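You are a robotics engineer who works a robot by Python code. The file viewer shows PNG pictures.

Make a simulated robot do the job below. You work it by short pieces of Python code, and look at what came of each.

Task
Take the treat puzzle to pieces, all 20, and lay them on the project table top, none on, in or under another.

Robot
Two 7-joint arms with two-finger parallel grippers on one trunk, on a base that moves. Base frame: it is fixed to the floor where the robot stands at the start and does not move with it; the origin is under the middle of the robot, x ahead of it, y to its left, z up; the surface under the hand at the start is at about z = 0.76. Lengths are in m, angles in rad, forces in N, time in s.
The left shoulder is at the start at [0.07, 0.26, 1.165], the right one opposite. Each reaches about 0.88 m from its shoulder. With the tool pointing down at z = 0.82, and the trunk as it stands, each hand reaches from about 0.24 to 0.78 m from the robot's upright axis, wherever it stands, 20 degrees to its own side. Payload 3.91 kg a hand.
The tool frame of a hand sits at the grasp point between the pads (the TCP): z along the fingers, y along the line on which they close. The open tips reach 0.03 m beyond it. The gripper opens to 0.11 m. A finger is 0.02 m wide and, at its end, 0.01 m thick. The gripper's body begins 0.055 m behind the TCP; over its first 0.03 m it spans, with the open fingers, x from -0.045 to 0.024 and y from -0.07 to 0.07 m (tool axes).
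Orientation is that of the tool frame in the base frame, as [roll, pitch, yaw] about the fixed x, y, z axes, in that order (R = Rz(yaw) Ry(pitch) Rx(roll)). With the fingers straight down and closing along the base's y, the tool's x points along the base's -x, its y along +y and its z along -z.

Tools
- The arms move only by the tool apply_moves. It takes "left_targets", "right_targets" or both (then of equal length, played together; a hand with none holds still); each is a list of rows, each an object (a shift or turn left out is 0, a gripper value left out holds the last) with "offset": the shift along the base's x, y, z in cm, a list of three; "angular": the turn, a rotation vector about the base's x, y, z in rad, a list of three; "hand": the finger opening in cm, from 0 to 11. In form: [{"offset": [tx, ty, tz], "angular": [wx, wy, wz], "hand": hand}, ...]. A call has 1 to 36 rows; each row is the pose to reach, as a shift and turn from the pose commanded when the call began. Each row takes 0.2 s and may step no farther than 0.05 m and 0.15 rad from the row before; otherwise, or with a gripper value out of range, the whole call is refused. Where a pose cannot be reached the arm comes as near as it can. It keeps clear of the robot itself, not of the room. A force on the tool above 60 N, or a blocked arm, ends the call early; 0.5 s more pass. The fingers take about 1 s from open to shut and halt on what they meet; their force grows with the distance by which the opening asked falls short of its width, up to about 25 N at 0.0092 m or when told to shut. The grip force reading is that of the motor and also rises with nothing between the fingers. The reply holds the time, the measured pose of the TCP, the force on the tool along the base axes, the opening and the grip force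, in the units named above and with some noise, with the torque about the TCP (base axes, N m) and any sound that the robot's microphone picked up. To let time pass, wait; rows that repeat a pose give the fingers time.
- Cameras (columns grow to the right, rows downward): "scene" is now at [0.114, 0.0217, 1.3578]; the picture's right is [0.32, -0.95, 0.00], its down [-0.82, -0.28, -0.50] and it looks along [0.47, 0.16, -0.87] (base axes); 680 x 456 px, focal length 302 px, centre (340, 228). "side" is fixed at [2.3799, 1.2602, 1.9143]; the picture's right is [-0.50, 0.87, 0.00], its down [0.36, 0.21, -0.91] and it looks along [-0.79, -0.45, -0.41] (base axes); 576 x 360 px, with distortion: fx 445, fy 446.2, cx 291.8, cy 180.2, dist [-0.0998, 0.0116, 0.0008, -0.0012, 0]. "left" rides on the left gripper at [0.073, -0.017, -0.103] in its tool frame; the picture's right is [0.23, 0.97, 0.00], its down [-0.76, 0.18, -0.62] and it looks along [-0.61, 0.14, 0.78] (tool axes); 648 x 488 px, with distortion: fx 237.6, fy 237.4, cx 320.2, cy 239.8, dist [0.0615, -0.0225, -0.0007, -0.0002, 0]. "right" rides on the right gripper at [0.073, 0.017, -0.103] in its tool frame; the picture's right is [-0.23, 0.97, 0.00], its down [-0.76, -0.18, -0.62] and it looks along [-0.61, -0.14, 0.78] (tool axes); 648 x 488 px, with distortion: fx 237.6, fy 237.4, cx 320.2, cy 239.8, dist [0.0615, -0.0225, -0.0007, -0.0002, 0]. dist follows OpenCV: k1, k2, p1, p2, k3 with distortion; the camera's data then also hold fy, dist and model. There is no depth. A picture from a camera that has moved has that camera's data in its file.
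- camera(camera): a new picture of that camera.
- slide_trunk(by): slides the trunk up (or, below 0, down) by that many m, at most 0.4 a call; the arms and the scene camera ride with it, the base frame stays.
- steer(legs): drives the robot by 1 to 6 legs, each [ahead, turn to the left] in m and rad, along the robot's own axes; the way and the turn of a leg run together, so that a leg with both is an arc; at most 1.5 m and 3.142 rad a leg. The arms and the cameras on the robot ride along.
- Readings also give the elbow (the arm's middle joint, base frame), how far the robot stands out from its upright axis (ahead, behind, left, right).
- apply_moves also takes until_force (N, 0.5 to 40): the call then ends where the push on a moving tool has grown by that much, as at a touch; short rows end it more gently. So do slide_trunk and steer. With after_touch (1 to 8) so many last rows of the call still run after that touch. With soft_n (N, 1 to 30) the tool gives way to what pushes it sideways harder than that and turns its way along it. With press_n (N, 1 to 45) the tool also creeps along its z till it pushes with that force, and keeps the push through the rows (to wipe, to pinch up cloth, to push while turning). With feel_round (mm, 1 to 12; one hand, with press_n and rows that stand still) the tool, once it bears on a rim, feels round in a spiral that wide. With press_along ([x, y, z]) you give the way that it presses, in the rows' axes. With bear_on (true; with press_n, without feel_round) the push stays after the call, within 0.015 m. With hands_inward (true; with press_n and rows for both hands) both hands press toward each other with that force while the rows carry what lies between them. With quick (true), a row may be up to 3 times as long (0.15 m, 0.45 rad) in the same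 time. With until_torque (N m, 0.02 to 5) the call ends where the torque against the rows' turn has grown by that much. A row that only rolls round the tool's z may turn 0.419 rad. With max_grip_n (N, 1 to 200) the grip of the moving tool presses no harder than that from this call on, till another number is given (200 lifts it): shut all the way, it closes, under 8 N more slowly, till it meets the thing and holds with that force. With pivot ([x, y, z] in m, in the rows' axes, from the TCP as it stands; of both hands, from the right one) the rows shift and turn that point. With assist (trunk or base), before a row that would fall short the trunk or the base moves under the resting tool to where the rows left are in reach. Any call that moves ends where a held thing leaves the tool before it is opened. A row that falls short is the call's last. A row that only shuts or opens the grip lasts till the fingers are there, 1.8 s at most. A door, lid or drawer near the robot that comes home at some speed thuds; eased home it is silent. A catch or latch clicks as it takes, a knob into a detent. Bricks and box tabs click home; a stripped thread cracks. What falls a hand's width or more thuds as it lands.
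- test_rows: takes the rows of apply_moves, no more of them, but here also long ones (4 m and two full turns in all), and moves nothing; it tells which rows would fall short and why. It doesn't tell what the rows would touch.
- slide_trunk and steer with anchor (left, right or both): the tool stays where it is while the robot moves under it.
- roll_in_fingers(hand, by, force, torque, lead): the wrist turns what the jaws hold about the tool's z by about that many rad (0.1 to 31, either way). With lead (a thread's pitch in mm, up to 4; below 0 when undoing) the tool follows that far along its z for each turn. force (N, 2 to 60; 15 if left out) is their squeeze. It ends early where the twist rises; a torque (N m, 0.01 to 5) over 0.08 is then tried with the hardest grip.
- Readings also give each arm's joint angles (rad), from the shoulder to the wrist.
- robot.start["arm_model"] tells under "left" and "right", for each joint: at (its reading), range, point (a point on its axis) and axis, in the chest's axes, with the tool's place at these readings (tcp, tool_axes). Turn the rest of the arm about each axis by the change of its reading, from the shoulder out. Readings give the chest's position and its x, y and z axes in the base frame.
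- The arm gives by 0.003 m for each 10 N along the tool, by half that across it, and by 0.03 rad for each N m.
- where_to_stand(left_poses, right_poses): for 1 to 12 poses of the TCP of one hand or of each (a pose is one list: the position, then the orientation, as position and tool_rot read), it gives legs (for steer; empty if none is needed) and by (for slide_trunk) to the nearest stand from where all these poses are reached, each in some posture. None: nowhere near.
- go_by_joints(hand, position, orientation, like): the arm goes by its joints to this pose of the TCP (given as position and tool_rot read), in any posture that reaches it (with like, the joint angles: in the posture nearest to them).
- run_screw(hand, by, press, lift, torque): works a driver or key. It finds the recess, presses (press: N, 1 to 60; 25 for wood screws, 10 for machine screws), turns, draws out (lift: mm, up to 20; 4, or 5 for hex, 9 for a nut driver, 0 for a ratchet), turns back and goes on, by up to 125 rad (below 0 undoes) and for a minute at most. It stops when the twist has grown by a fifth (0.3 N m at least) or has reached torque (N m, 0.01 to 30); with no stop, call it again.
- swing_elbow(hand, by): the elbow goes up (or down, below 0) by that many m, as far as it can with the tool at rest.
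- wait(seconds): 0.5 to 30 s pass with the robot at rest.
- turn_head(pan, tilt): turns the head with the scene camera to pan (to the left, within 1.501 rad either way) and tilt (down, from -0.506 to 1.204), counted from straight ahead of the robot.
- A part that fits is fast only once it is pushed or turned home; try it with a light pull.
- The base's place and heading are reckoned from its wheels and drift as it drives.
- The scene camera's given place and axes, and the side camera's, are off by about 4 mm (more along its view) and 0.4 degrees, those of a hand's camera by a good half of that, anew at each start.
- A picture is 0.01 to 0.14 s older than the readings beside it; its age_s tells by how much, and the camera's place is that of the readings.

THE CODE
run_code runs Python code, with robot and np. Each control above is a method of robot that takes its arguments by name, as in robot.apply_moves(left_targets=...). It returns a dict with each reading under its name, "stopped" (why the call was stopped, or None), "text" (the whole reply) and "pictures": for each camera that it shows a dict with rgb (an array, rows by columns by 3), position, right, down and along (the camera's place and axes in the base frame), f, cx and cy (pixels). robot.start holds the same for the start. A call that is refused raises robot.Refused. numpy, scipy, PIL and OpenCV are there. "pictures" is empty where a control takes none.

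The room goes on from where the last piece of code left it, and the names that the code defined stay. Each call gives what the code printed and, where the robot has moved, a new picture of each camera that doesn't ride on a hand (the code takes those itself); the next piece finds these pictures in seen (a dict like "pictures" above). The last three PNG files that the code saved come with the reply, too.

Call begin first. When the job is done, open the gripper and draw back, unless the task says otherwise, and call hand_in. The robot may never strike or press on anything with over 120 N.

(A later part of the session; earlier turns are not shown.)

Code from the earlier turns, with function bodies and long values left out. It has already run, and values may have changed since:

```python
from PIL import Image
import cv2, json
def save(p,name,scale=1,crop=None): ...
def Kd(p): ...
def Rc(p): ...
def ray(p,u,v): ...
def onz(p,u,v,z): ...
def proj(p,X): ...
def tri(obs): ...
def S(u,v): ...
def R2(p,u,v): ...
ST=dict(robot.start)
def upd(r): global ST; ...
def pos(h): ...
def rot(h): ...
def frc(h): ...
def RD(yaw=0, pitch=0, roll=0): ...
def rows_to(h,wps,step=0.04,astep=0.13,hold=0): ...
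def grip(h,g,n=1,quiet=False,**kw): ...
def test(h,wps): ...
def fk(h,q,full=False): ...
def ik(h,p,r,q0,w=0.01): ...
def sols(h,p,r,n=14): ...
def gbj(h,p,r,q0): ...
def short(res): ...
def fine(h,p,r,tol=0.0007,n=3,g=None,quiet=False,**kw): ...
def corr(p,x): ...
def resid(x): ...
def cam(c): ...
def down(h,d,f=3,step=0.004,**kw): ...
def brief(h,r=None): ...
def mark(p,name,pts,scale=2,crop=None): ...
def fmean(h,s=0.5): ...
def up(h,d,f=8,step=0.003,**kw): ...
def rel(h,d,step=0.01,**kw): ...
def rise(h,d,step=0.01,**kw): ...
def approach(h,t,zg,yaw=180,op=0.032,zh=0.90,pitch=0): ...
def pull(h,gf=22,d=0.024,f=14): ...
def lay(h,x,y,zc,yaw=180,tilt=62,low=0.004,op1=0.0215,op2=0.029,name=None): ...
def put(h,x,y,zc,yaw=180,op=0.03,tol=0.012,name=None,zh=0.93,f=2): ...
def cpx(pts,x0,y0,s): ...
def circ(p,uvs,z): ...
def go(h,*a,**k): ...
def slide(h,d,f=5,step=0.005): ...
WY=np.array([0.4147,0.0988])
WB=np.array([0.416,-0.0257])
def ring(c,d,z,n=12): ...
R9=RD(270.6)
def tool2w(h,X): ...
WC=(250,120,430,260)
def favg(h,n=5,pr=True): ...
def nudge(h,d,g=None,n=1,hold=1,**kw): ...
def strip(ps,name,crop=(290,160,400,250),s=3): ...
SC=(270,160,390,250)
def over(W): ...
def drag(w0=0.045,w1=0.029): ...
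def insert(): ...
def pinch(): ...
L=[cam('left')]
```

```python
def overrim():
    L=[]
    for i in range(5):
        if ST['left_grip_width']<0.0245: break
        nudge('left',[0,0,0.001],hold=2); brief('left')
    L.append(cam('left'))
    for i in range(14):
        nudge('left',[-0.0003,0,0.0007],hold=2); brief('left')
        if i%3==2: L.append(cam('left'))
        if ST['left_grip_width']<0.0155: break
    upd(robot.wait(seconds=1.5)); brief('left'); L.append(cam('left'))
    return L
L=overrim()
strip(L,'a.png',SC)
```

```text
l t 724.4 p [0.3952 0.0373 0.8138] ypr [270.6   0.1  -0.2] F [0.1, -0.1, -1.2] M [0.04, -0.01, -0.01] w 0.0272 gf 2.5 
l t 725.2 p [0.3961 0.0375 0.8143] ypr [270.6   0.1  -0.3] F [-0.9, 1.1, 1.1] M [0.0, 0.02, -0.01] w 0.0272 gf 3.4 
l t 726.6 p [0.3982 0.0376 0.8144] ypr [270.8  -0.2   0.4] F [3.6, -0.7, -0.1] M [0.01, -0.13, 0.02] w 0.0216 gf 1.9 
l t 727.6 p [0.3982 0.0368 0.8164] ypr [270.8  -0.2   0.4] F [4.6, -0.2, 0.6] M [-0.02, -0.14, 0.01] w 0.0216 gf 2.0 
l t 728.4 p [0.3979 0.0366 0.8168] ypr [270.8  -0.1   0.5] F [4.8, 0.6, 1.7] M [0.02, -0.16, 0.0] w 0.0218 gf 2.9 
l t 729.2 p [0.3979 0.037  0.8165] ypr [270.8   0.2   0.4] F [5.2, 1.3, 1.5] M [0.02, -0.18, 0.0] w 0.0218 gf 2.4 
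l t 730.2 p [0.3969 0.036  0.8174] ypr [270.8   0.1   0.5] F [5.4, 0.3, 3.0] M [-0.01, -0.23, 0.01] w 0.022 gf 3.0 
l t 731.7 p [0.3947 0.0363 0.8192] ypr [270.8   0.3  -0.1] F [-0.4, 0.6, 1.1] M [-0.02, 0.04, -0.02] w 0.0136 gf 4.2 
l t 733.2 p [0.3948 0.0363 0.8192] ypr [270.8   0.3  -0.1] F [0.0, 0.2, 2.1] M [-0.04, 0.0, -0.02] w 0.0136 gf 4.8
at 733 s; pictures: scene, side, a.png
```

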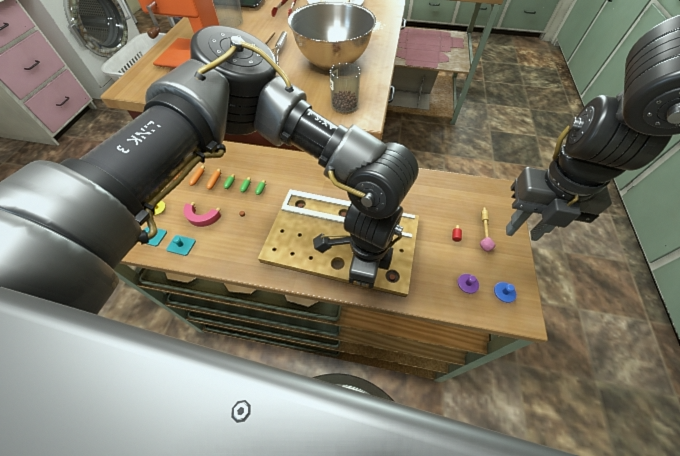

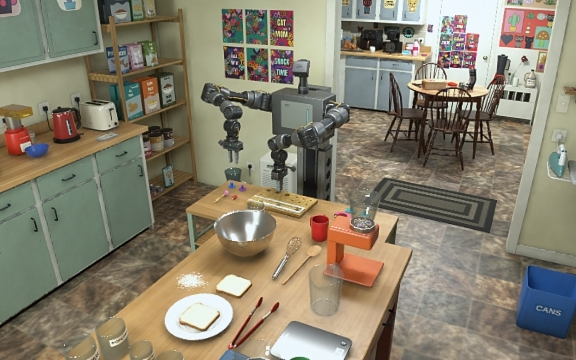

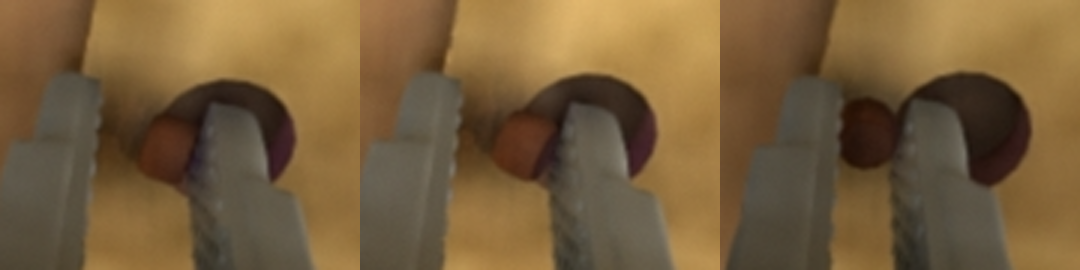

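```python
grip('left',0.021,n=2,quiet=True); nudge('left',[0,0,-(pos('left')[2]-0.8168)],n=2,hold=1)
grip('left',0.0,n=2,max_grip_n=7); upd(robot.wait(seconds=0.5))
assert 0.009<ST['left_grip_width']<0.016
rise('left',0.02,0.005); rise('left',0.04,0.02)
put('left',0.46,0.37,0.793,yaw=270.6,op=0.022,zh=0.88,name='b.png')
t=test('left',[([WB[0]-0.0245,WB[1],0.88],R9),([WB[0]-0.0245,WB[1],0.80],R9)])
if 'every row' in t['text']:
    over(WB)
    L=drag(); L+=drag(0.044,0.028)
    strip(L,'a.png',SC)
```

```text
l t 735.8 p [0.3942 0.0369 0.8156] ypr [270.8   0.3  -0.1] F [-0.7, -0.5, 0.7] M [0.01, 0.01, 0.03] w 0.0136 gf 5.6 
l t 745.5 p [0.46   0.3718 0.7916] ypr [270.6  -0.2   0.3] F [0.3, -0.1, 0.3] M [0.01, -0.02, -0.02] w 0.0136 gf 5.7 STOP: stopped in row 14 (left hand): the force on the tool changed by as much as was asked; the commanded pose now l
every row is in reach
l t 754.0 p [ 0.3922 -0.026   0.8246] ypr [270.6  -0.2   0.3] F [0.3, -0.2, 0.9] M [0.02, -0.01, 0.03] w 0.0445 gf 0.1 
l t 758.6 p [ 0.3907 -0.0249  0.8101] ypr [270.6  -0.1   0.4] F [-0.2, 0.4, 0.9] M [0.01, -0.03, -0.01] w 0.0445 gf 0.2 STOP: stopped in row 18 (left hand): the force on the tool changed by as much as was asked; the commanded pose now l
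l t 761.2 p [ 0.3928 -0.025   0.8087] ypr [270.5  -0.2   0. ] F [-0.6, 1.5, 3.7] M [0.05, -0.03, 0.03] w 0.0296 gf 0.1 
l t 766.6 p [ 0.3924 -0.0259  0.8105] ypr [270.5  -0.2   0. ] F [-1.0, 0.1, 0.7] M [-0.04, -0.02, 0.0] w 0.0444 gf 0.0 STOP: stopped in row 8 (left hand): the force on the tool changed by as much as was asked; the commanded pose now li
l t 769.1 p [ 0.3921 -0.0263  0.8105] ypr [270.4  -0.1   0.3] F [0.1, -0.1, 0.0] M [0.03, -0.04, 0.02] w 0.0286 gf 0.4
at 771 s; pictures: scene, side, b.png, a.png
```

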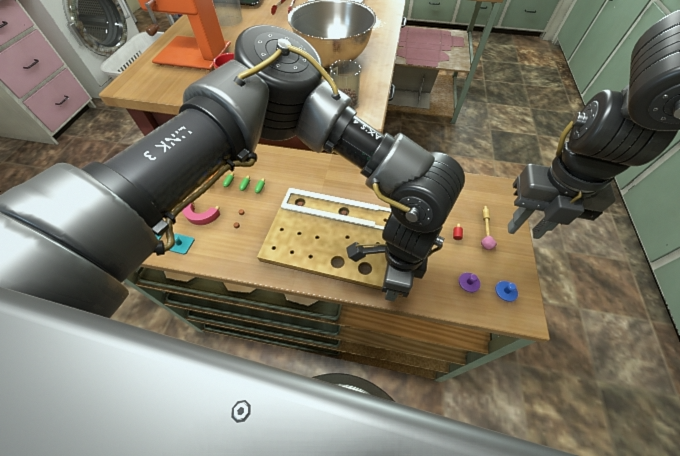

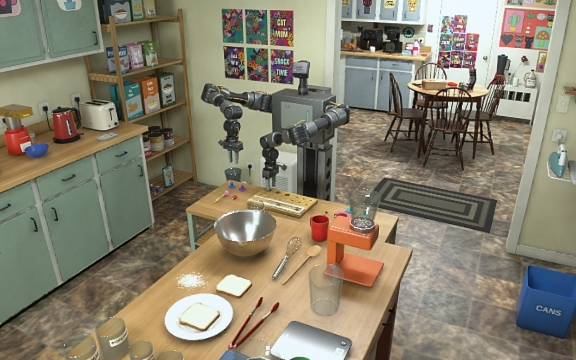

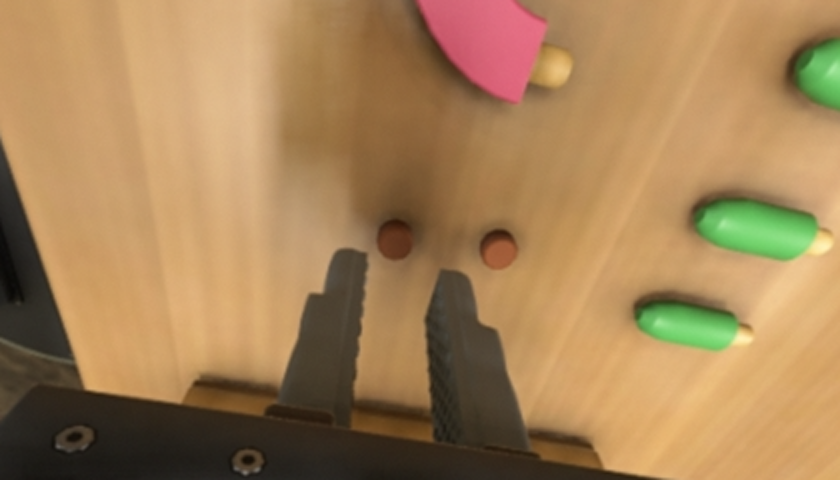

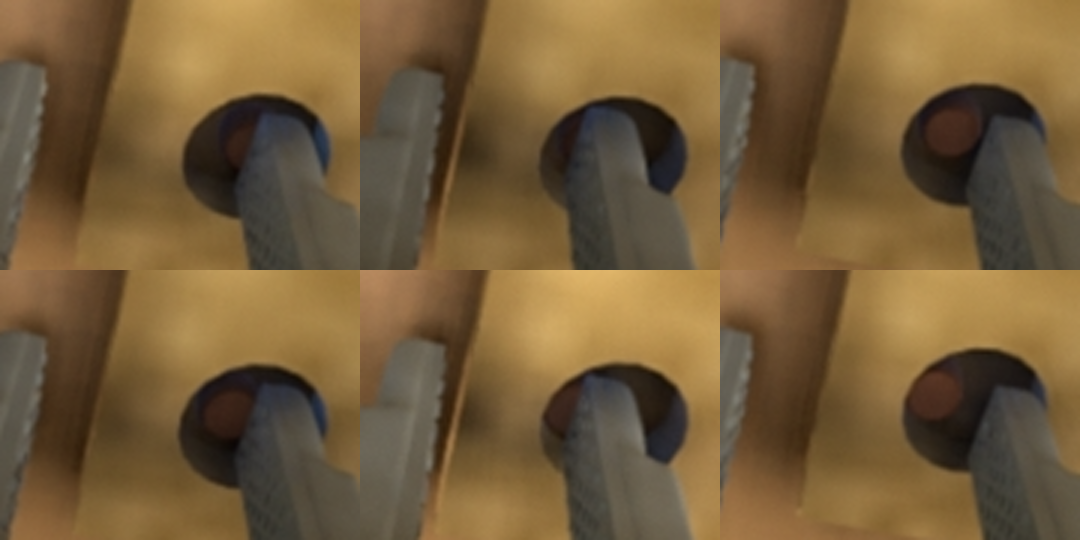

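```python
nudge('left',[0.0063,0,0],g=0.035,n=3,hold=2); brief('left'); L=[cam('left')]
insert(); L.append(cam('left'))
pinch(); L.append(cam('left'))
for i in range(3):
    nudge('left',[0,0,0.0038],n=4,hold=1); brief('left')
L.append(cam('left'))
for i in range(8):
    nudge('left',[0,0,0.001],hold=2); brief('left')
    if ST['left_grip_width']<0.026: break
L.append(cam('left'))
nudge('left',[0,0,0.003],g=0.035,n=2,hold=3); brief('left'); L.append(cam('left'))
strip(L,'a.png',SC)
```

```text
l t 772.0 p [ 0.3978 -0.0256  0.8164] ypr [270.4  -0.1   0.3] F [-0.3, 1.0, 0.1] M [0.01, -0.02, -0.02] w 0.0353 gf 0.1 
l t 776.1 p [ 0.3984 -0.0253  0.7991] ypr [270.4  -0.1   0.3] F [-0.5, 0.0, -1.1] M [-0.01, 0.0, 0.0] w 0.0356 gf 0.2 STOP: stopped in row 18 (left hand): the force on the tool changed by as much as was asked; the commanded pose now l
  avg F [-3.15  0.35  0.35] M [-0.01   0.035  0.005] p [ 0.398  -0.0256  0.7992] w 0.0312 gf 3.1
  avg F [ 0.15 -1.2  -0.25] M [-0.03   0.005 -0.025] p [ 0.3979 -0.0251  0.7992] w 0.031 gf 2.8
l t 786.1 p [ 0.3985 -0.0254  0.8034] ypr [270.2  -0.1   0.2] F [1.1, 0.2, -2.3] M [-0.03, -0.07, -0.04] w 0.0314 gf 3.8 
l t 787.8 p [ 0.3982 -0.0255  0.8085] ypr [270.1   0.    0.3] F [2.2, -0.2, -1.7] M [-0.01, -0.1, 0.0] w 0.0315 gf 3.1 
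l t 789.0 p [ 0.3989 -0.0247  0.8103] ypr [270.1  -0.1   0.3] F [0.2, -0.3, -0.9] M [-0.06, -0.03, 0.0] w 0.0321 gf 3.2 
l t 790.0 p [ 0.399  -0.0246  0.8105] ypr [270.1   0.    0.2] F [-0.6, -0.4, -1.7] M [-0.01, -0.05, -0.01] w 0.0322 gf 3.4 
l t 790.8 p [ 0.3986 -0.0264  0.8142] ypr [270.1  -0.1   0.3] F [1.6, -0.4, 0.6] M [-0.01, -0.02, -0.03] w 0.0322 gf 3.1 
l t 791.6 p [ 0.3987 -0.0263  0.8139] ypr [270.1   0.    0.3] F [0.9, 0.5, 0.9] M [0.01, -0.06, -0.03] w 0.0322 gf 3.0 
l t 793.4 p [ 0.3984 -0.0253  0.8161] ypr [270.1  -0.1   0.2] F [-0.2, 0.4, 0.0] M [-0.03, 0.0, -0.04] w 0.0149 gf 0.1 
l t 794.8 p [ 0.3989 -0.0258  0.8179] ypr [270.1   0.    0.2] F [-0.6, 0.5, -0.2] M [0.02, 0.02, 0.01] w 0.0353 gf 0.0
at 795 s; pictures: scene, side, a.png
```

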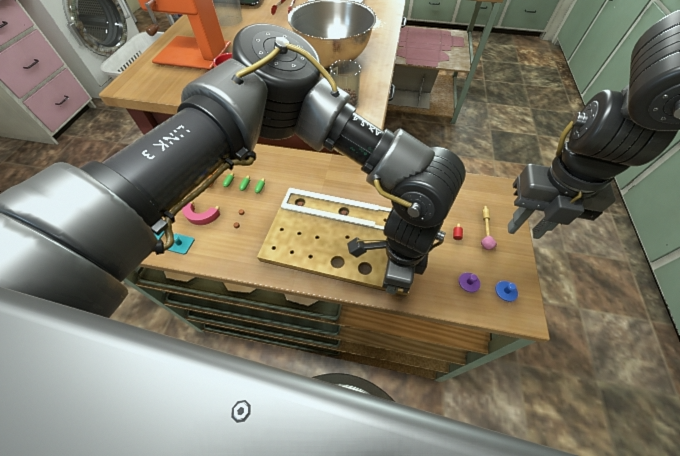

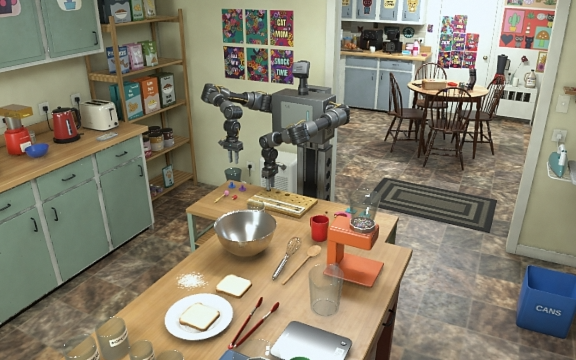

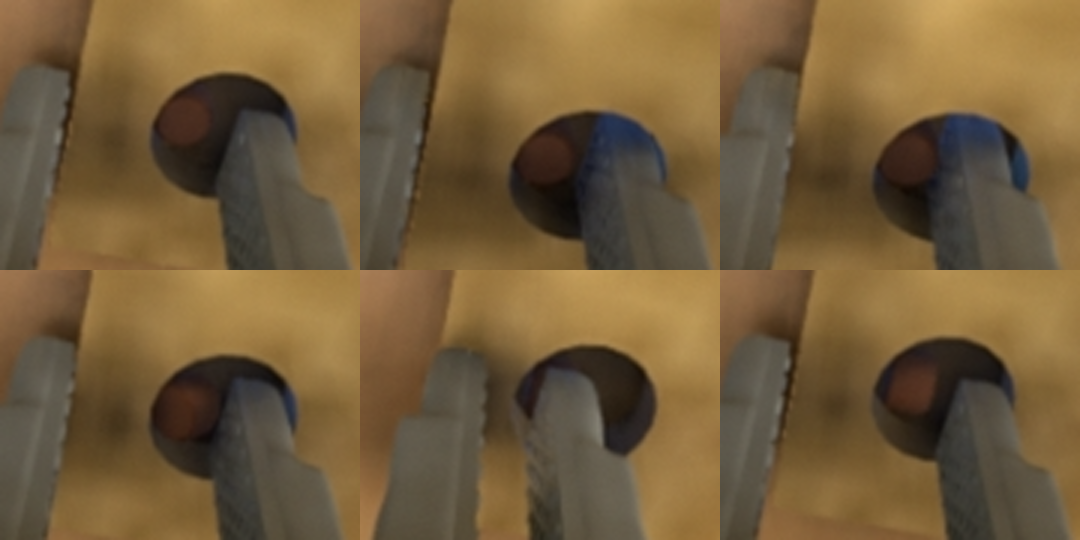

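```python
insert(); L=[cam('left')]
nudge('left',[-0.0018,0,0.0]); pinch(); L.append(cam('left'))
for i in range(4):
    nudge('left',[0,0,0.003],n=3,hold=1); brief('left')
L.append(cam('left'))
L+=overrim()
strip(L,'a.png',SC)
```

```text
l t 799.6 p [ 0.3982 -0.0261  0.8005] ypr [270.1   0.    0.3] F [0.1, 0.1, 1.0] M [0.01, 0.05, -0.01] w 0.0353 gf 0.0 STOP: stopped in row 21 (left hand): the force on the tool changed by as much as was asked; the commanded pose now l
  avg F [-3.15 -0.55 -0.7 ] M [-0.06  0.07 -0.03] p [ 0.3961 -0.025   0.8005] w 0.0269 gf 3.8
  avg F [-0.75 -0.25  0.55] M [ 0.    0.06 -0.03] p [ 0.396  -0.025   0.8005] w 0.0269 gf 4.0
l t 810.2 p [ 0.3948 -0.0253  0.8017] ypr [270.2   0.1   0.1] F [1.4, 1.0, -3.6] M [0.02, 0.01, -0.02] w 0.0269 gf 3.7 
l t 811.2 p [ 0.3957 -0.0262  0.805 ] ypr [270.2   0.1   0.1] F [-1.1, 0.4, -3.6] M [0.02, 0.06, 0.0] w 0.0266 gf 3.7 
l t 812.2 p [ 0.3958 -0.0261  0.8069] ypr [270.2   0.1   0.1] F [1.5, 0.8, -2.5] M [0.01, -0.05, 0.0] w 0.0268 gf 3.5 
l t 813.2 p [ 0.3961 -0.0257  0.8114] ypr [270.2   0.1   0.1] F [-0.3, 1.2, -3.6] M [0.03, 0.01, -0.04] w 0.0268 gf 4.1 
l t 814.1 p [ 0.3965 -0.026   0.8124] ypr [270.2   0.1   0.1] F [-0.6, 0.6, -2.5] M [0.03, 0.0, -0.02] w 0.0268 gf 4.2 
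l t 814.9 p [ 0.3955 -0.0253  0.8145] ypr [270.2   0.1   0.1] F [0.2, 1.4, 0.5] M [-0.01, 0.0, 0.0] w 0.0272 gf 4.1 
l t 816.0 p [ 0.3981 -0.025   0.8155] ypr [270.4   0.2   0.6] F [3.4, -0.2, 0.6] M [-0.02, -0.08, 0.01] w 0.0234 gf 1.4 
l t 816.9 p [ 0.398  -0.025   0.8154] ypr [270.4   0.2   0.6] F [4.4, 0.2, -0.2] M [0.01, -0.13, -0.01] w 0.0234 gf 1.8 
l t 817.7 p [ 0.3975 -0.0249  0.8164] ypr [270.4  -0.1   0.5] F [4.5, -0.9, 2.4] M [-0.03, -0.13, -0.02] w 0.0237 gf 2.1 
l t 818.5 p [ 0.3975 -0.0248  0.8164] ypr [270.4  -0.1   0.5] F [4.2, -0.8, 2.1] M [0.02, -0.13, -0.01] w 0.0237 gf 2.2 
l t 819.4 p [ 0.3968 -0.0265  0.8184] ypr [270.4  -0.1   0.5] F [4.7, -0.9, 2.4] M [-0.05, -0.15, -0.01] w 0.0237 gf 2.0 
l t 820.2 p [ 0.3968 -0.0264  0.8184] ypr [270.4  -0.1   0.5] F [4.7, -1.0, 2.7] M [-0.01, -0.14, -0.01] w 0.0237 gf 2.4 
l t 822.0 p [ 0.3939 -0.0261  0.8197] ypr [270.4   0.1   0.4] F [0.1, -0.4, 0.4] M [0.0, -0.02, 0.01] w 0.0137 gf 10.4 
l t 823.5 p [ 0.394  -0.0263  0.8195] ypr [270.4   0.1   0.4] F [-0.9, 0.7, 0.1] M [-0.03, -0.01, 0.02] w 0.014 gf 2.6
at 823 s; pictures: scene, side, a.png
```

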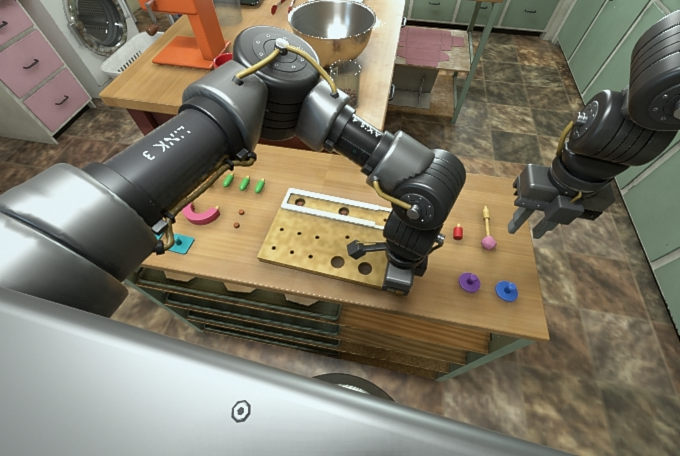

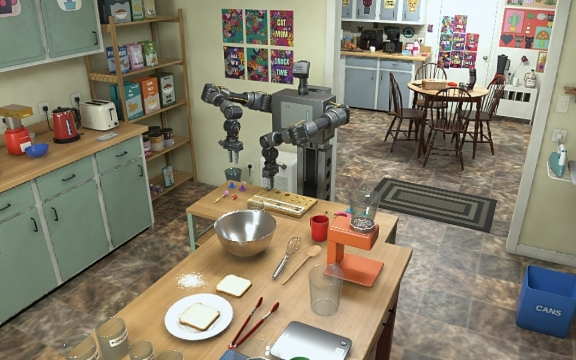

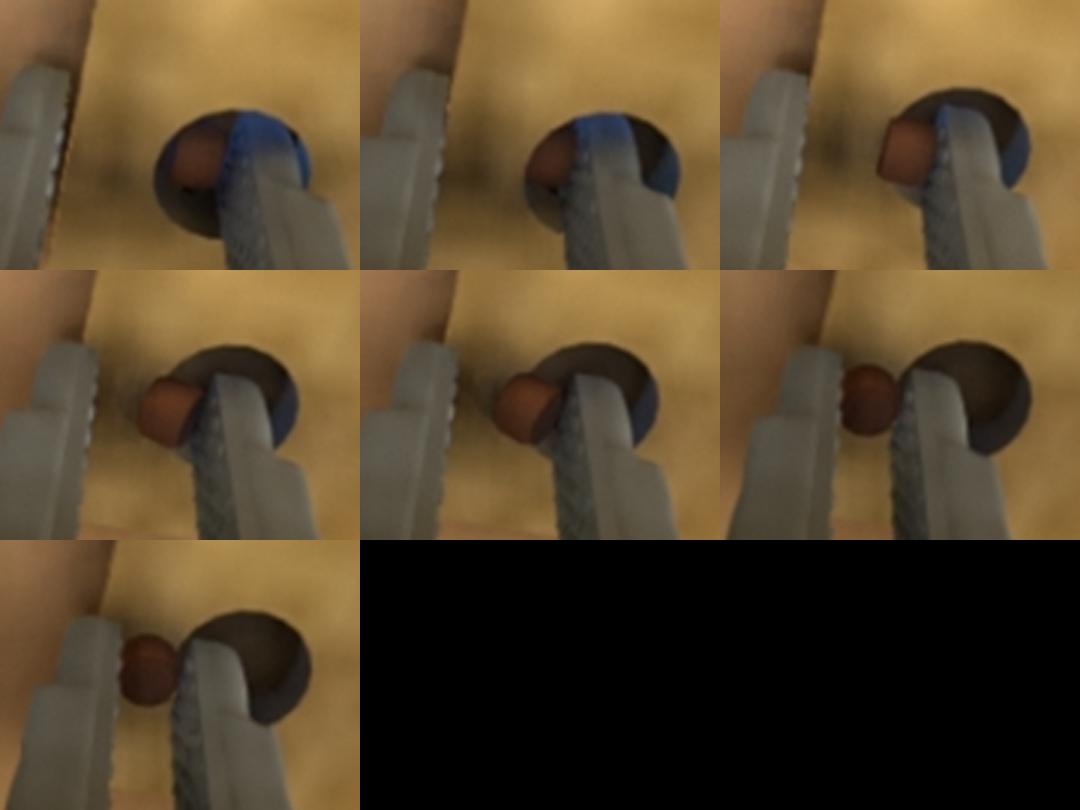

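```python
grip('left',0.021,n=2,quiet=True); nudge('left',[0,0,-(pos('left')[2]-0.8168)],n=2,hold=1)
grip('left',0.0,n=2,max_grip_n=7); upd(robot.wait(seconds=0.5))
assert 0.009<ST['left_grip_width']<0.016
rise('left',0.02,0.005); rise('left',0.04,0.02)
put('left',0.42,0.365,0.793,yaw=270.6,op=0.022,zh=0.88,name='b.png')
go('left',[0.395,WY[1],0.88],R9,0.032,quiet=True)
fine('left',[0.393,WY[1],0.822],R9,n=2)
down('left',0.0195,3,0.002)
L=[cam('left')]
grip('left',0.0,n=2,max_grip_n=3); favg('left',2); L.append(cam('left'))
strip(L,'a.png',SC)
```

```text
l t 826.5 p [ 0.3942 -0.0252  0.8149] ypr [270.2   0.1   0.3] F [-1.0, 0.2, -0.1] M [0.01, 0.01, 0.0] w 0.0135 gf 4.7 
l t 835.8 p [0.4206 0.365  0.7914] ypr [270.6  -0.2   0.2] F [1.3, 0.6, 0.9] M [-0.01, 0.01, -0.03] w 0.0135 gf 5.2 STOP: stopped in row 12 (left hand): the force on the tool changed by as much as was asked; the commanded pose now l
l t 843.0 p [0.3919 0.0984 0.8218] ypr [270.8  -0.3   0.3] F [-0.2, 0.7, 0.3] M [-0.01, 0.01, 0.01] w 0.0319 gf 0.1 
l t 845.4 p [0.393  0.0973 0.8012] ypr [270.8  -0.3   0.3] F [0.0, -0.1, -0.7] M [0.01, 0.0, 0.01] w 0.0319 gf 0.0 
l t 847.4 p [0.3913 0.0973 0.8013] ypr [270.2  -0.3  -0. ] F [-4.2, 0.4, 0.0] M [-0.02, 0.14, 0.03] w 0.0172 gf 2.2 
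  avg F [-4.05 -0.7   0.6 ] M [-0.03   0.145  0.03 ] p [0.3913 0.0973 0.8013] w 0.0172 gf 2.5
at 848 s; pictures: scene, side, b.png, a.png
```

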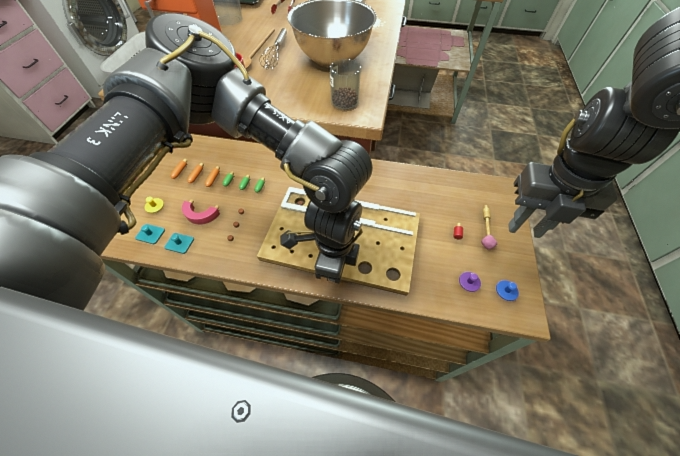

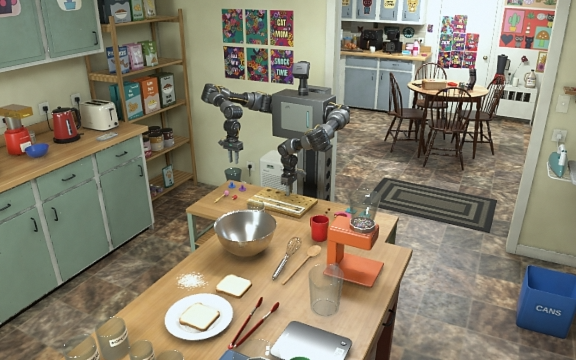

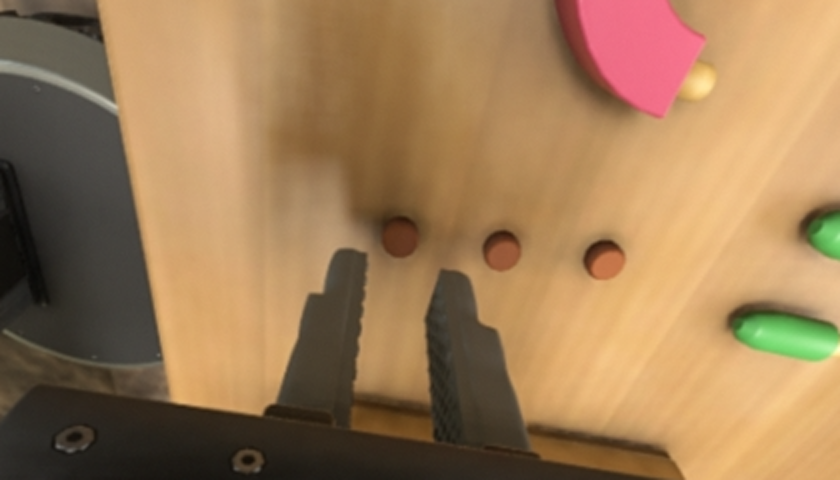

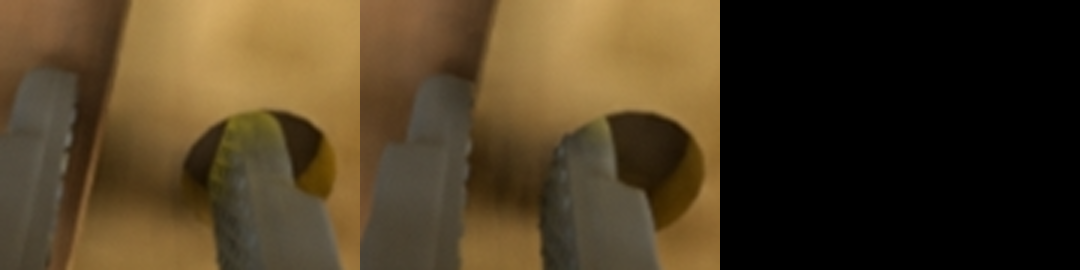

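```python
grip('left',0.030,n=2,quiet=True)
for w in [0.044,0.048,0.052,0.056,0.060]:
    grip('left',w,n=2,quiet=True); f,m=favg('left',2)
    if f[0]<-2: break
mark(cam('left'),'a.png',[],5,WC)
grip('left',0.034,n=2,quiet=True); rise('left',0.03,0.006)
```

```text
avg F [-0.25  0.5  -0.35] M [ 0.02   0.005 -0.005] p [0.3916 0.0972 0.8011] w 0.0439 gf 0.0
  avg F [-0.1   0.05 -0.8 ] M [0.    0.01  0.005] p [0.3917 0.0972 0.8009] w 0.048 gf 0.0
  avg F [ 0.3 -0.3  0.1] M [ 0.025  0.    -0.01 ] p [0.3906 0.0981 0.8011] w 0.052 gf 0.1
  avg F [-0.1  -0.5   0.55] M [ 0.005  0.    -0.005] p [0.3907 0.098  0.8009] w 0.0561 gf 0.0
  avg F [-1.15  0.05 -0.15] M [ 0.005  0.005 -0.005] p [0.3902 0.098  0.8012] w 0.0598 gf 0.1
at 862 s; pictures: scene, side, a.png
```

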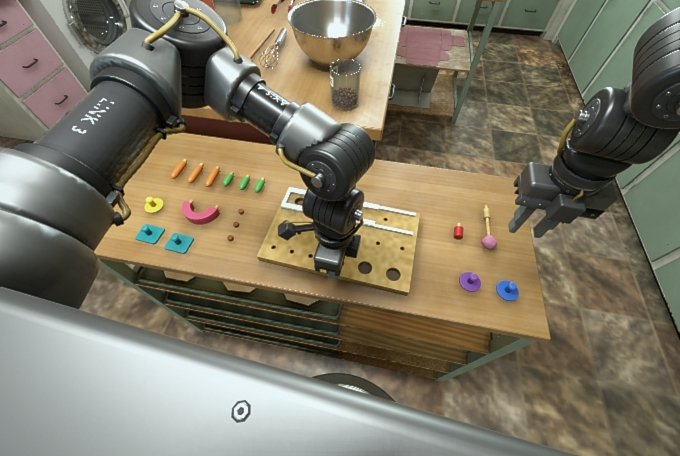

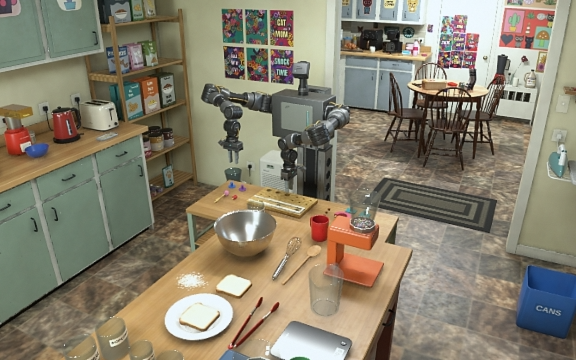

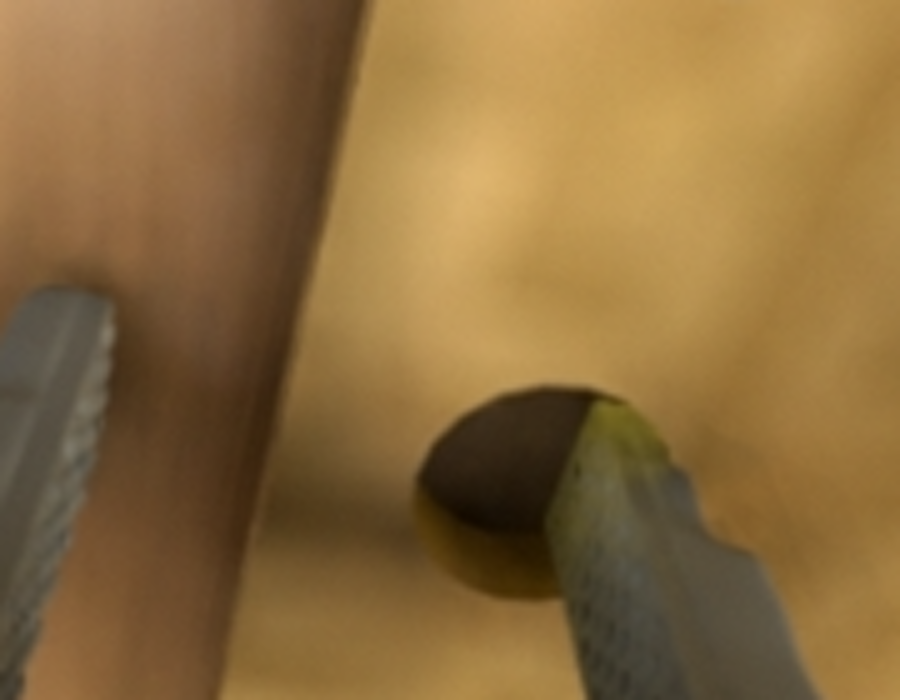

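```python
W2=np.array([0.5525,0.2345]); W1=np.array([0.5533,0.1197]); R8=RD(180.6)
rise('left',0.05,0.02)
go('left',[W2[0],0.2628,0.88],R8,0.0525,astep=0.12,quiet=True)
fine('left',[W2[0],0.2628,0.84],R8,n=1)
fine('left',[W2[0],0.2628,0.822],R8,n=2)
p1=cam('left'); mark(p1,'a.png',ring(W2,0.028,0.784),5,WC)
```

```text
l t 867.4 p [0.5517 0.2637 0.8386] ypr [180.9   0.1   0.1] F [-0.4, 0.4, 1.1] M [-0.01, 0.0, -0.03] w 0.052 gf 0.1 
l t 868.4 p [0.5523 0.263  0.8218] ypr [180.9   0.1   0. ] F [-0.1, 0.4, -0.3] M [0.05, -0.01, -0.06] w 0.052 gf 0.1
at 868 s; pictures: scene, side, a.png
```

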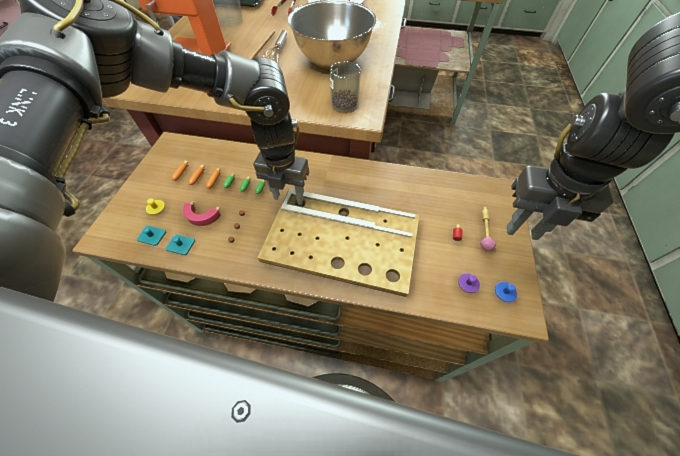

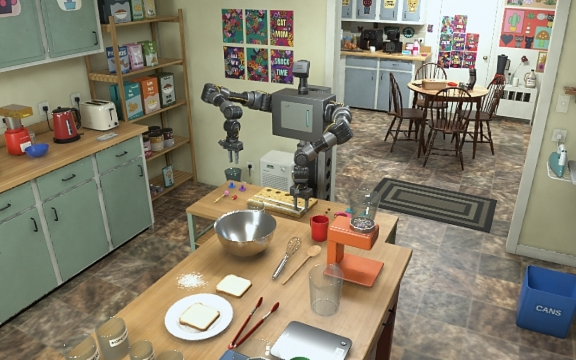

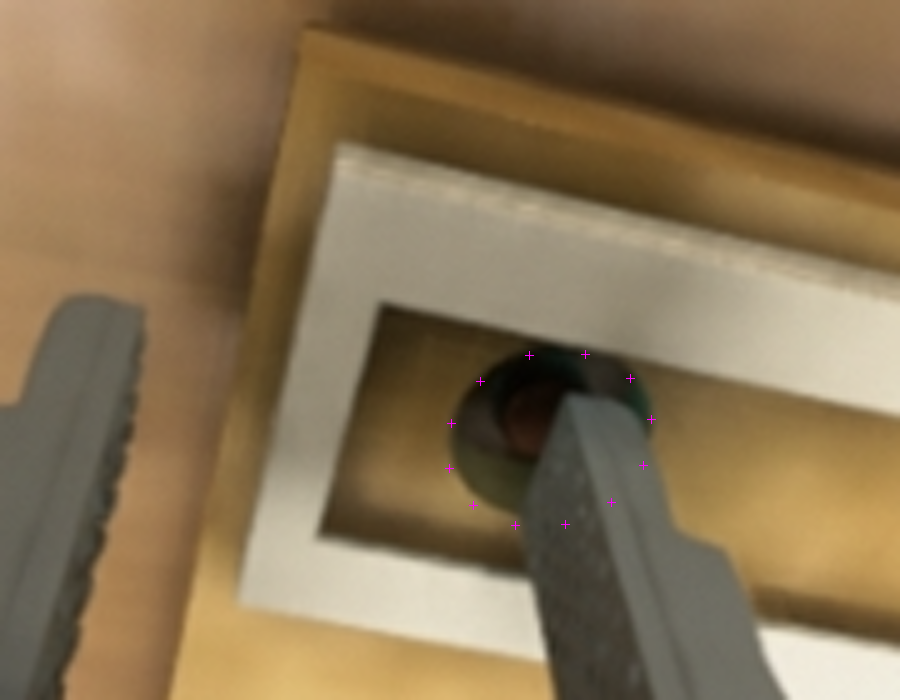

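```python
nudge('left',[-0.001,0,0])
def drag2(w0,w1,wend):
    grip('left',w0,n=2,quiet=True)
    res=down('left',pos('left')[2]-0.805,2,0.001)
    assert res['stopped'] and pos('left')[2]<0.812
    nudge('left',[0,0,-0.0005],hold=2)
    L=[cam('left')]
    rows=[{'hand':100*(w0+(w1-w0)*i/4)} for i in (1,2,3,4)]
    upd(robot.apply_moves(left_targets=rows+[rows[-1]]*2,max_grip_n=10)); brief('left'); L.append(cam('left'))
    nudge('left',[0,0,0.007],n=2); grip('left',wend,n=3,quiet=True); L.append(cam('left'))
    return L
L=drag2(0.0525,0.037,0.06); L+=drag2(0.050,0.035,0.06)
SC2=(290,160,400,250)
strip(L,'a.png',SC2)
```

```text
l t 873.2 p [0.5522 0.2623 0.8104] ypr [180.9   0.1   0.1] F [-0.6, -0.2, 0.9] M [-0.04, -0.03, 0.0] w 0.052 gf 0.1 STOP: stopped in row 17 (left hand): the force on the tool changed by as much as was asked; the commanded pose now l
l t 875.5 p [0.5524 0.2618 0.8089] ypr [180.6  -0.2  -0.1] F [0.3, 1.2, 1.8] M [0.0, 0.07, -0.04] w 0.0372 gf 0.2 
l t 880.7 p [0.5524 0.2634 0.8097] ypr [180.6  -0.2  -0.1] F [0.2, 0.2, 0.9] M [0.02, 0.01, -0.02] w 0.0499 gf 0.0 STOP: stopped in row 8 (left hand): the force on the tool changed by as much as was asked; the commanded pose now li
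l t 882.7 p [0.5522 0.263  0.8097] ypr [180.6  -0.2  -0.1] F [0.8, -0.1, 0.2] M [-0.01, -0.03, 0.01] w 0.0347 gf 0.1
at 885 s; pictures: scene, side, a.png
```

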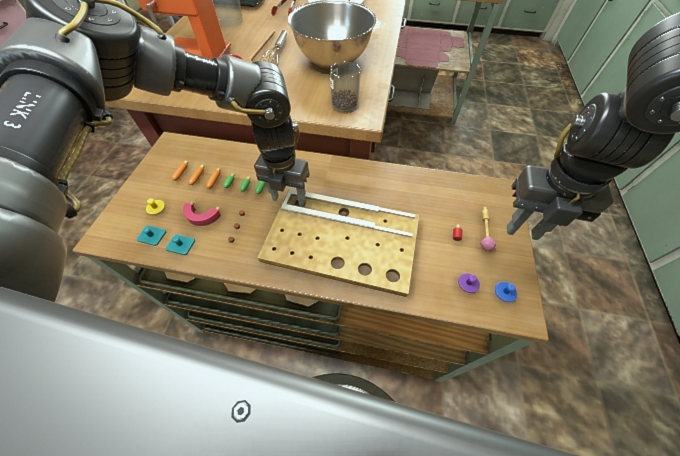

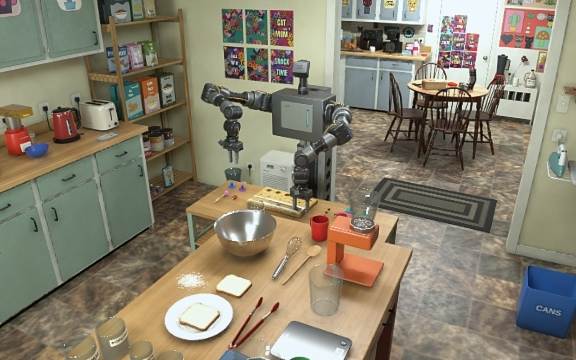

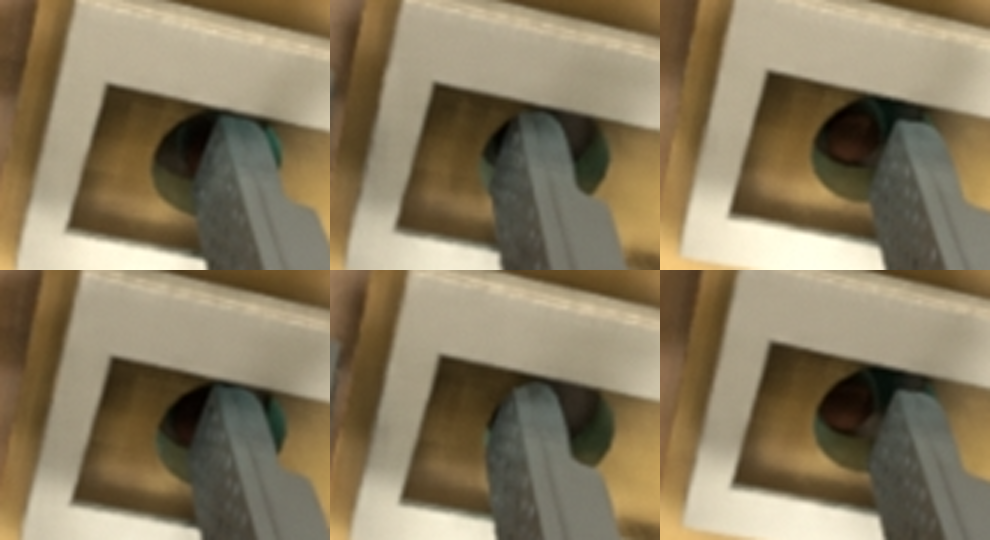

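```python
nudge('left',[0,-0.0067,0],g=0.046,n=3,hold=2); brief('left'); L=[cam('left')]
res=down('left',pos('left')[2]-0.796,2,0.001); L.append(cam('left'))
if pos('left')[2]<0.803:
    grip('left',0.0,n=2,max_grip_n=3,quiet=True); f,m=favg('left',2)
    if abs(f[1])>1.5: nudge('left',[0,f[1]*0.0002,0]); favg('left',2)
    L.append(cam('left'))
strip(L,'a.png',SC2)
```

```text
l t 885.6 p [0.5525 0.2562 0.8158] ypr [180.6  -0.2  -0.1] F [-1.1, 0.0, 0.1] M [-0.02, -0.01, 0.02] w 0.0484 gf 0.0 
l t 890.1 p [0.5523 0.2563 0.8001] ypr [180.6  -0.2  -0. ] F [0.1, 0.3, 0.2] M [0.01, -0.03, 0.01] w 0.0457 gf 0.0 STOP: stopped in row 20 (left hand): the force on the tool changed by as much as was asked; the commanded pose now l
  avg F [ 0.75 -2.65  0.25] M [-0.06  -0.01  -0.005] p [0.5522 0.2563 0.8001] w 0.0438 gf 2.3
  avg F [1.45 0.6  0.9 ] M [-0.02 -0.05 -0.08] p [0.553  0.256  0.8006] w 0.044 gf 2.2
at 899 s; pictures: scene, side, a.png
```

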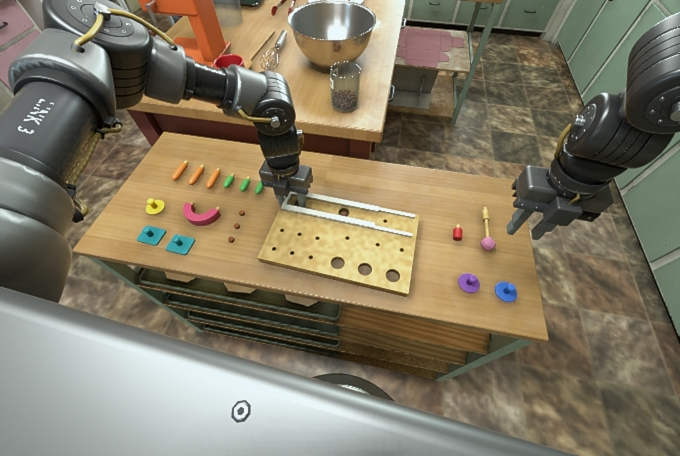

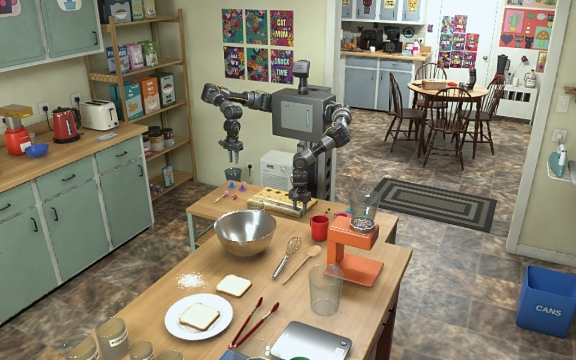

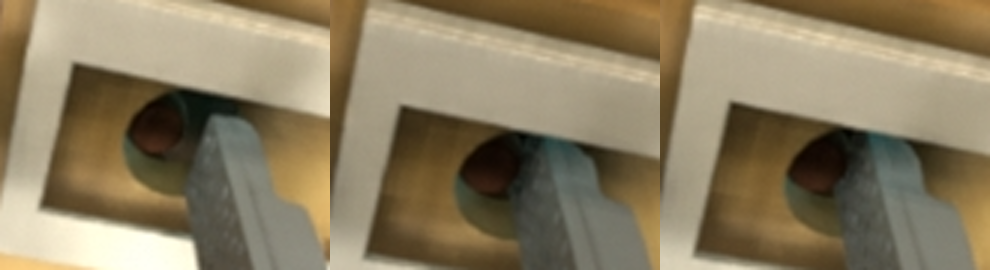

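```python
L=[]
for i in range(3):
    nudge('left',[0,0,0.0036],n=4,hold=1); brief('left'); L.append(cam('left'))
for i in range(8):
    nudge('left',[0,0,0.001],hold=2); brief('left')
    if i%2==1: L.append(cam('left'))
    if ST['left_grip_width']<0.0375: break
L.append(cam('left'))
nudge('left',[0,0,0.002],g=0.046,n=2,hold=3); brief('left'); L.append(cam('left'))
strip(L,'a.png',SC2)
```

```text
l t 902.1 p [0.5525 0.2562 0.803 ] ypr [180.5  -0.2   0. ] F [-0.3, 0.3, -2.0] M [-0.02, 0.0, -0.06] w 0.0443 gf 2.4 
l t 903.4 p [0.5525 0.2551 0.8068] ypr [180.5  -0.2   0. ] F [-0.5, 0.4, -1.8] M [0.0, -0.01, -0.05] w 0.044 gf 2.1 
l t 904.8 p [0.5517 0.256  0.8085] ypr [180.5  -0.1   0. ] F [0.1, 0.4, -2.9] M [-0.03, -0.04, -0.04] w 0.0443 gf 2.6 
l t 905.7 p [0.5523 0.2564 0.8107] ypr [180.5  -0.1   0. ] F [1.1, 0.2, -1.5] M [0.0, -0.06, -0.06] w 0.0443 gf 3.8 
l t 906.6 p [0.5519 0.2564 0.8116] ypr [180.5  -0.2   0. ] F [0.0, -1.2, -2.6] M [0.0, 0.01, -0.04] w 0.0447 gf 3.5 
l t 907.5 p [0.552  0.2564 0.8117] ypr [180.6  -0.2  -0.1] F [-0.1, 0.7, -1.7] M [0.03, 0.02, -0.02] w 0.0447 gf 3.4 
l t 908.3 p [0.5533 0.2554 0.8136] ypr [180.5  -0.2  -0.1] F [-0.6, -0.3, 1.0] M [0.0, 0.02, -0.03] w 0.0445 gf 3.5 
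l t 910.0 p [0.552  0.2543 0.8158] ypr [180.3  -0.1   0.5] F [0.6, -4.9, 1.9] M [-0.15, -0.02, 0.0] w 0.0392 gf 2.3 
l t 910.8 p [0.5517 0.2545 0.8161] ypr [180.3  -0.1   0.7] F [-0.7, -4.7, -0.3] M [-0.12, -0.02, 0.01] w 0.0389 gf 1.7 
l t 912.5 p [0.551  0.2535 0.8182] ypr [180.3  -0.3   0.3] F [1.0, -2.6, 2.6] M [-0.14, -0.06, 0.01] w 0.0364 gf 8.5 
l t 914.0 p [0.5501 0.255  0.82  ] ypr [180.6   0.2   0.2] F [-0.1, 1.2, 0.7] M [0.02, -0.02, 0.01] w 0.0456 gf 0.0
at 914 s; pictures: scene, side, a.png
```

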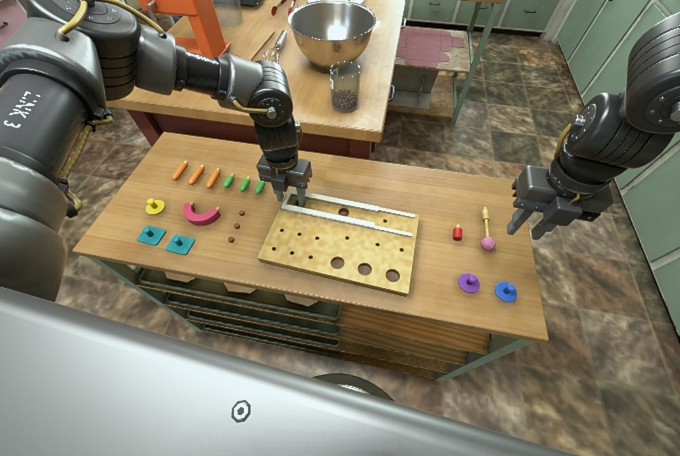

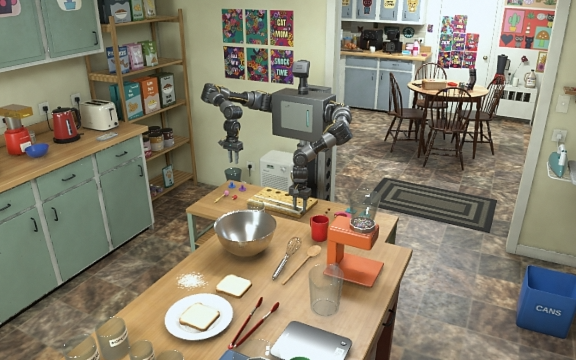

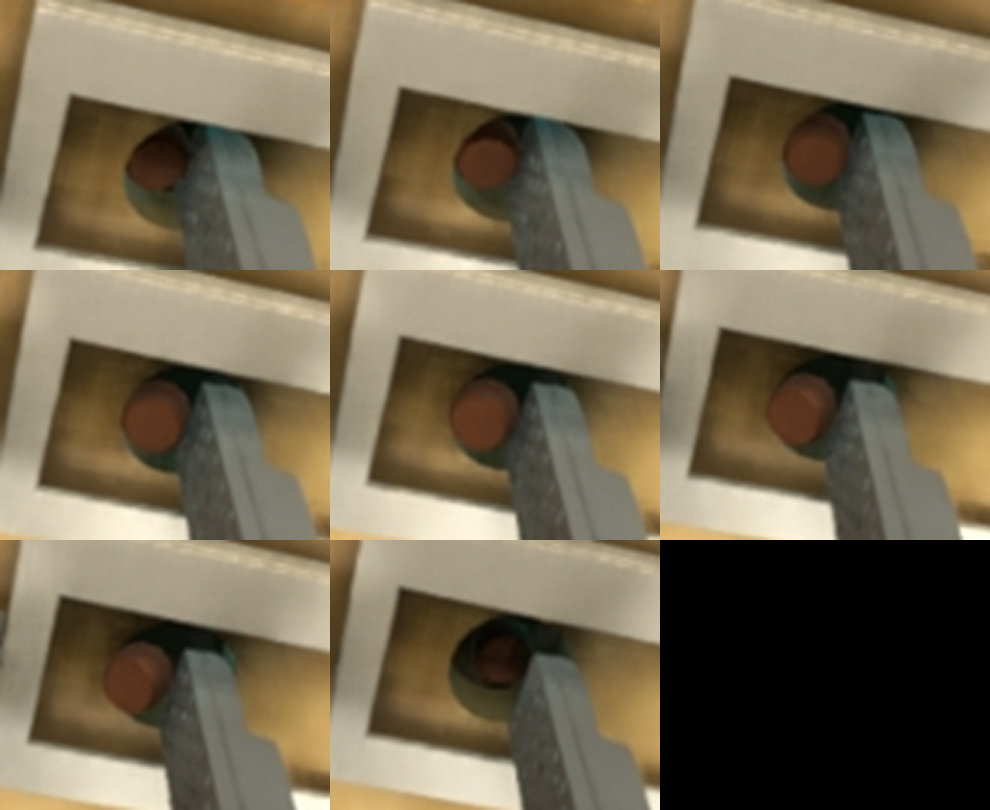

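```python
def bright(p,name,crop,s=9,g=0.6):
    im=np.asarray(p['rgb']).astype(float)[crop[1]:crop[3],crop[0]:crop[2]]/255
    im=(im**g*255).astype(np.uint8)
    Image.fromarray(cv2.resize(im,None,fx=s,fy=s,interpolation=cv2.INTER_CUBIC)).save(name)
nudge('left',[0,0,0.003],g=0.07,n=2,hold=3)
bright(cam('left'),'a.png',(300,160,400,235))
nudge('left',[-0.03,0,0.012],n=3,hold=2)
bright(cam('left'),'b.png',(300,90,400,165))
nudge('left',[0.03,0,0.0],n=3,hold=2); brief('left')
```

```text
l t 917.2 p [0.5527 0.2556 0.8347] ypr [180.6   0.1   0.2] F [0.2, -0.2, 0.3] M [0.02, -0.04, -0.02] w 0.0697 gf 0.1
at 917 s; pictures: scene, side, a.png, b.png
```

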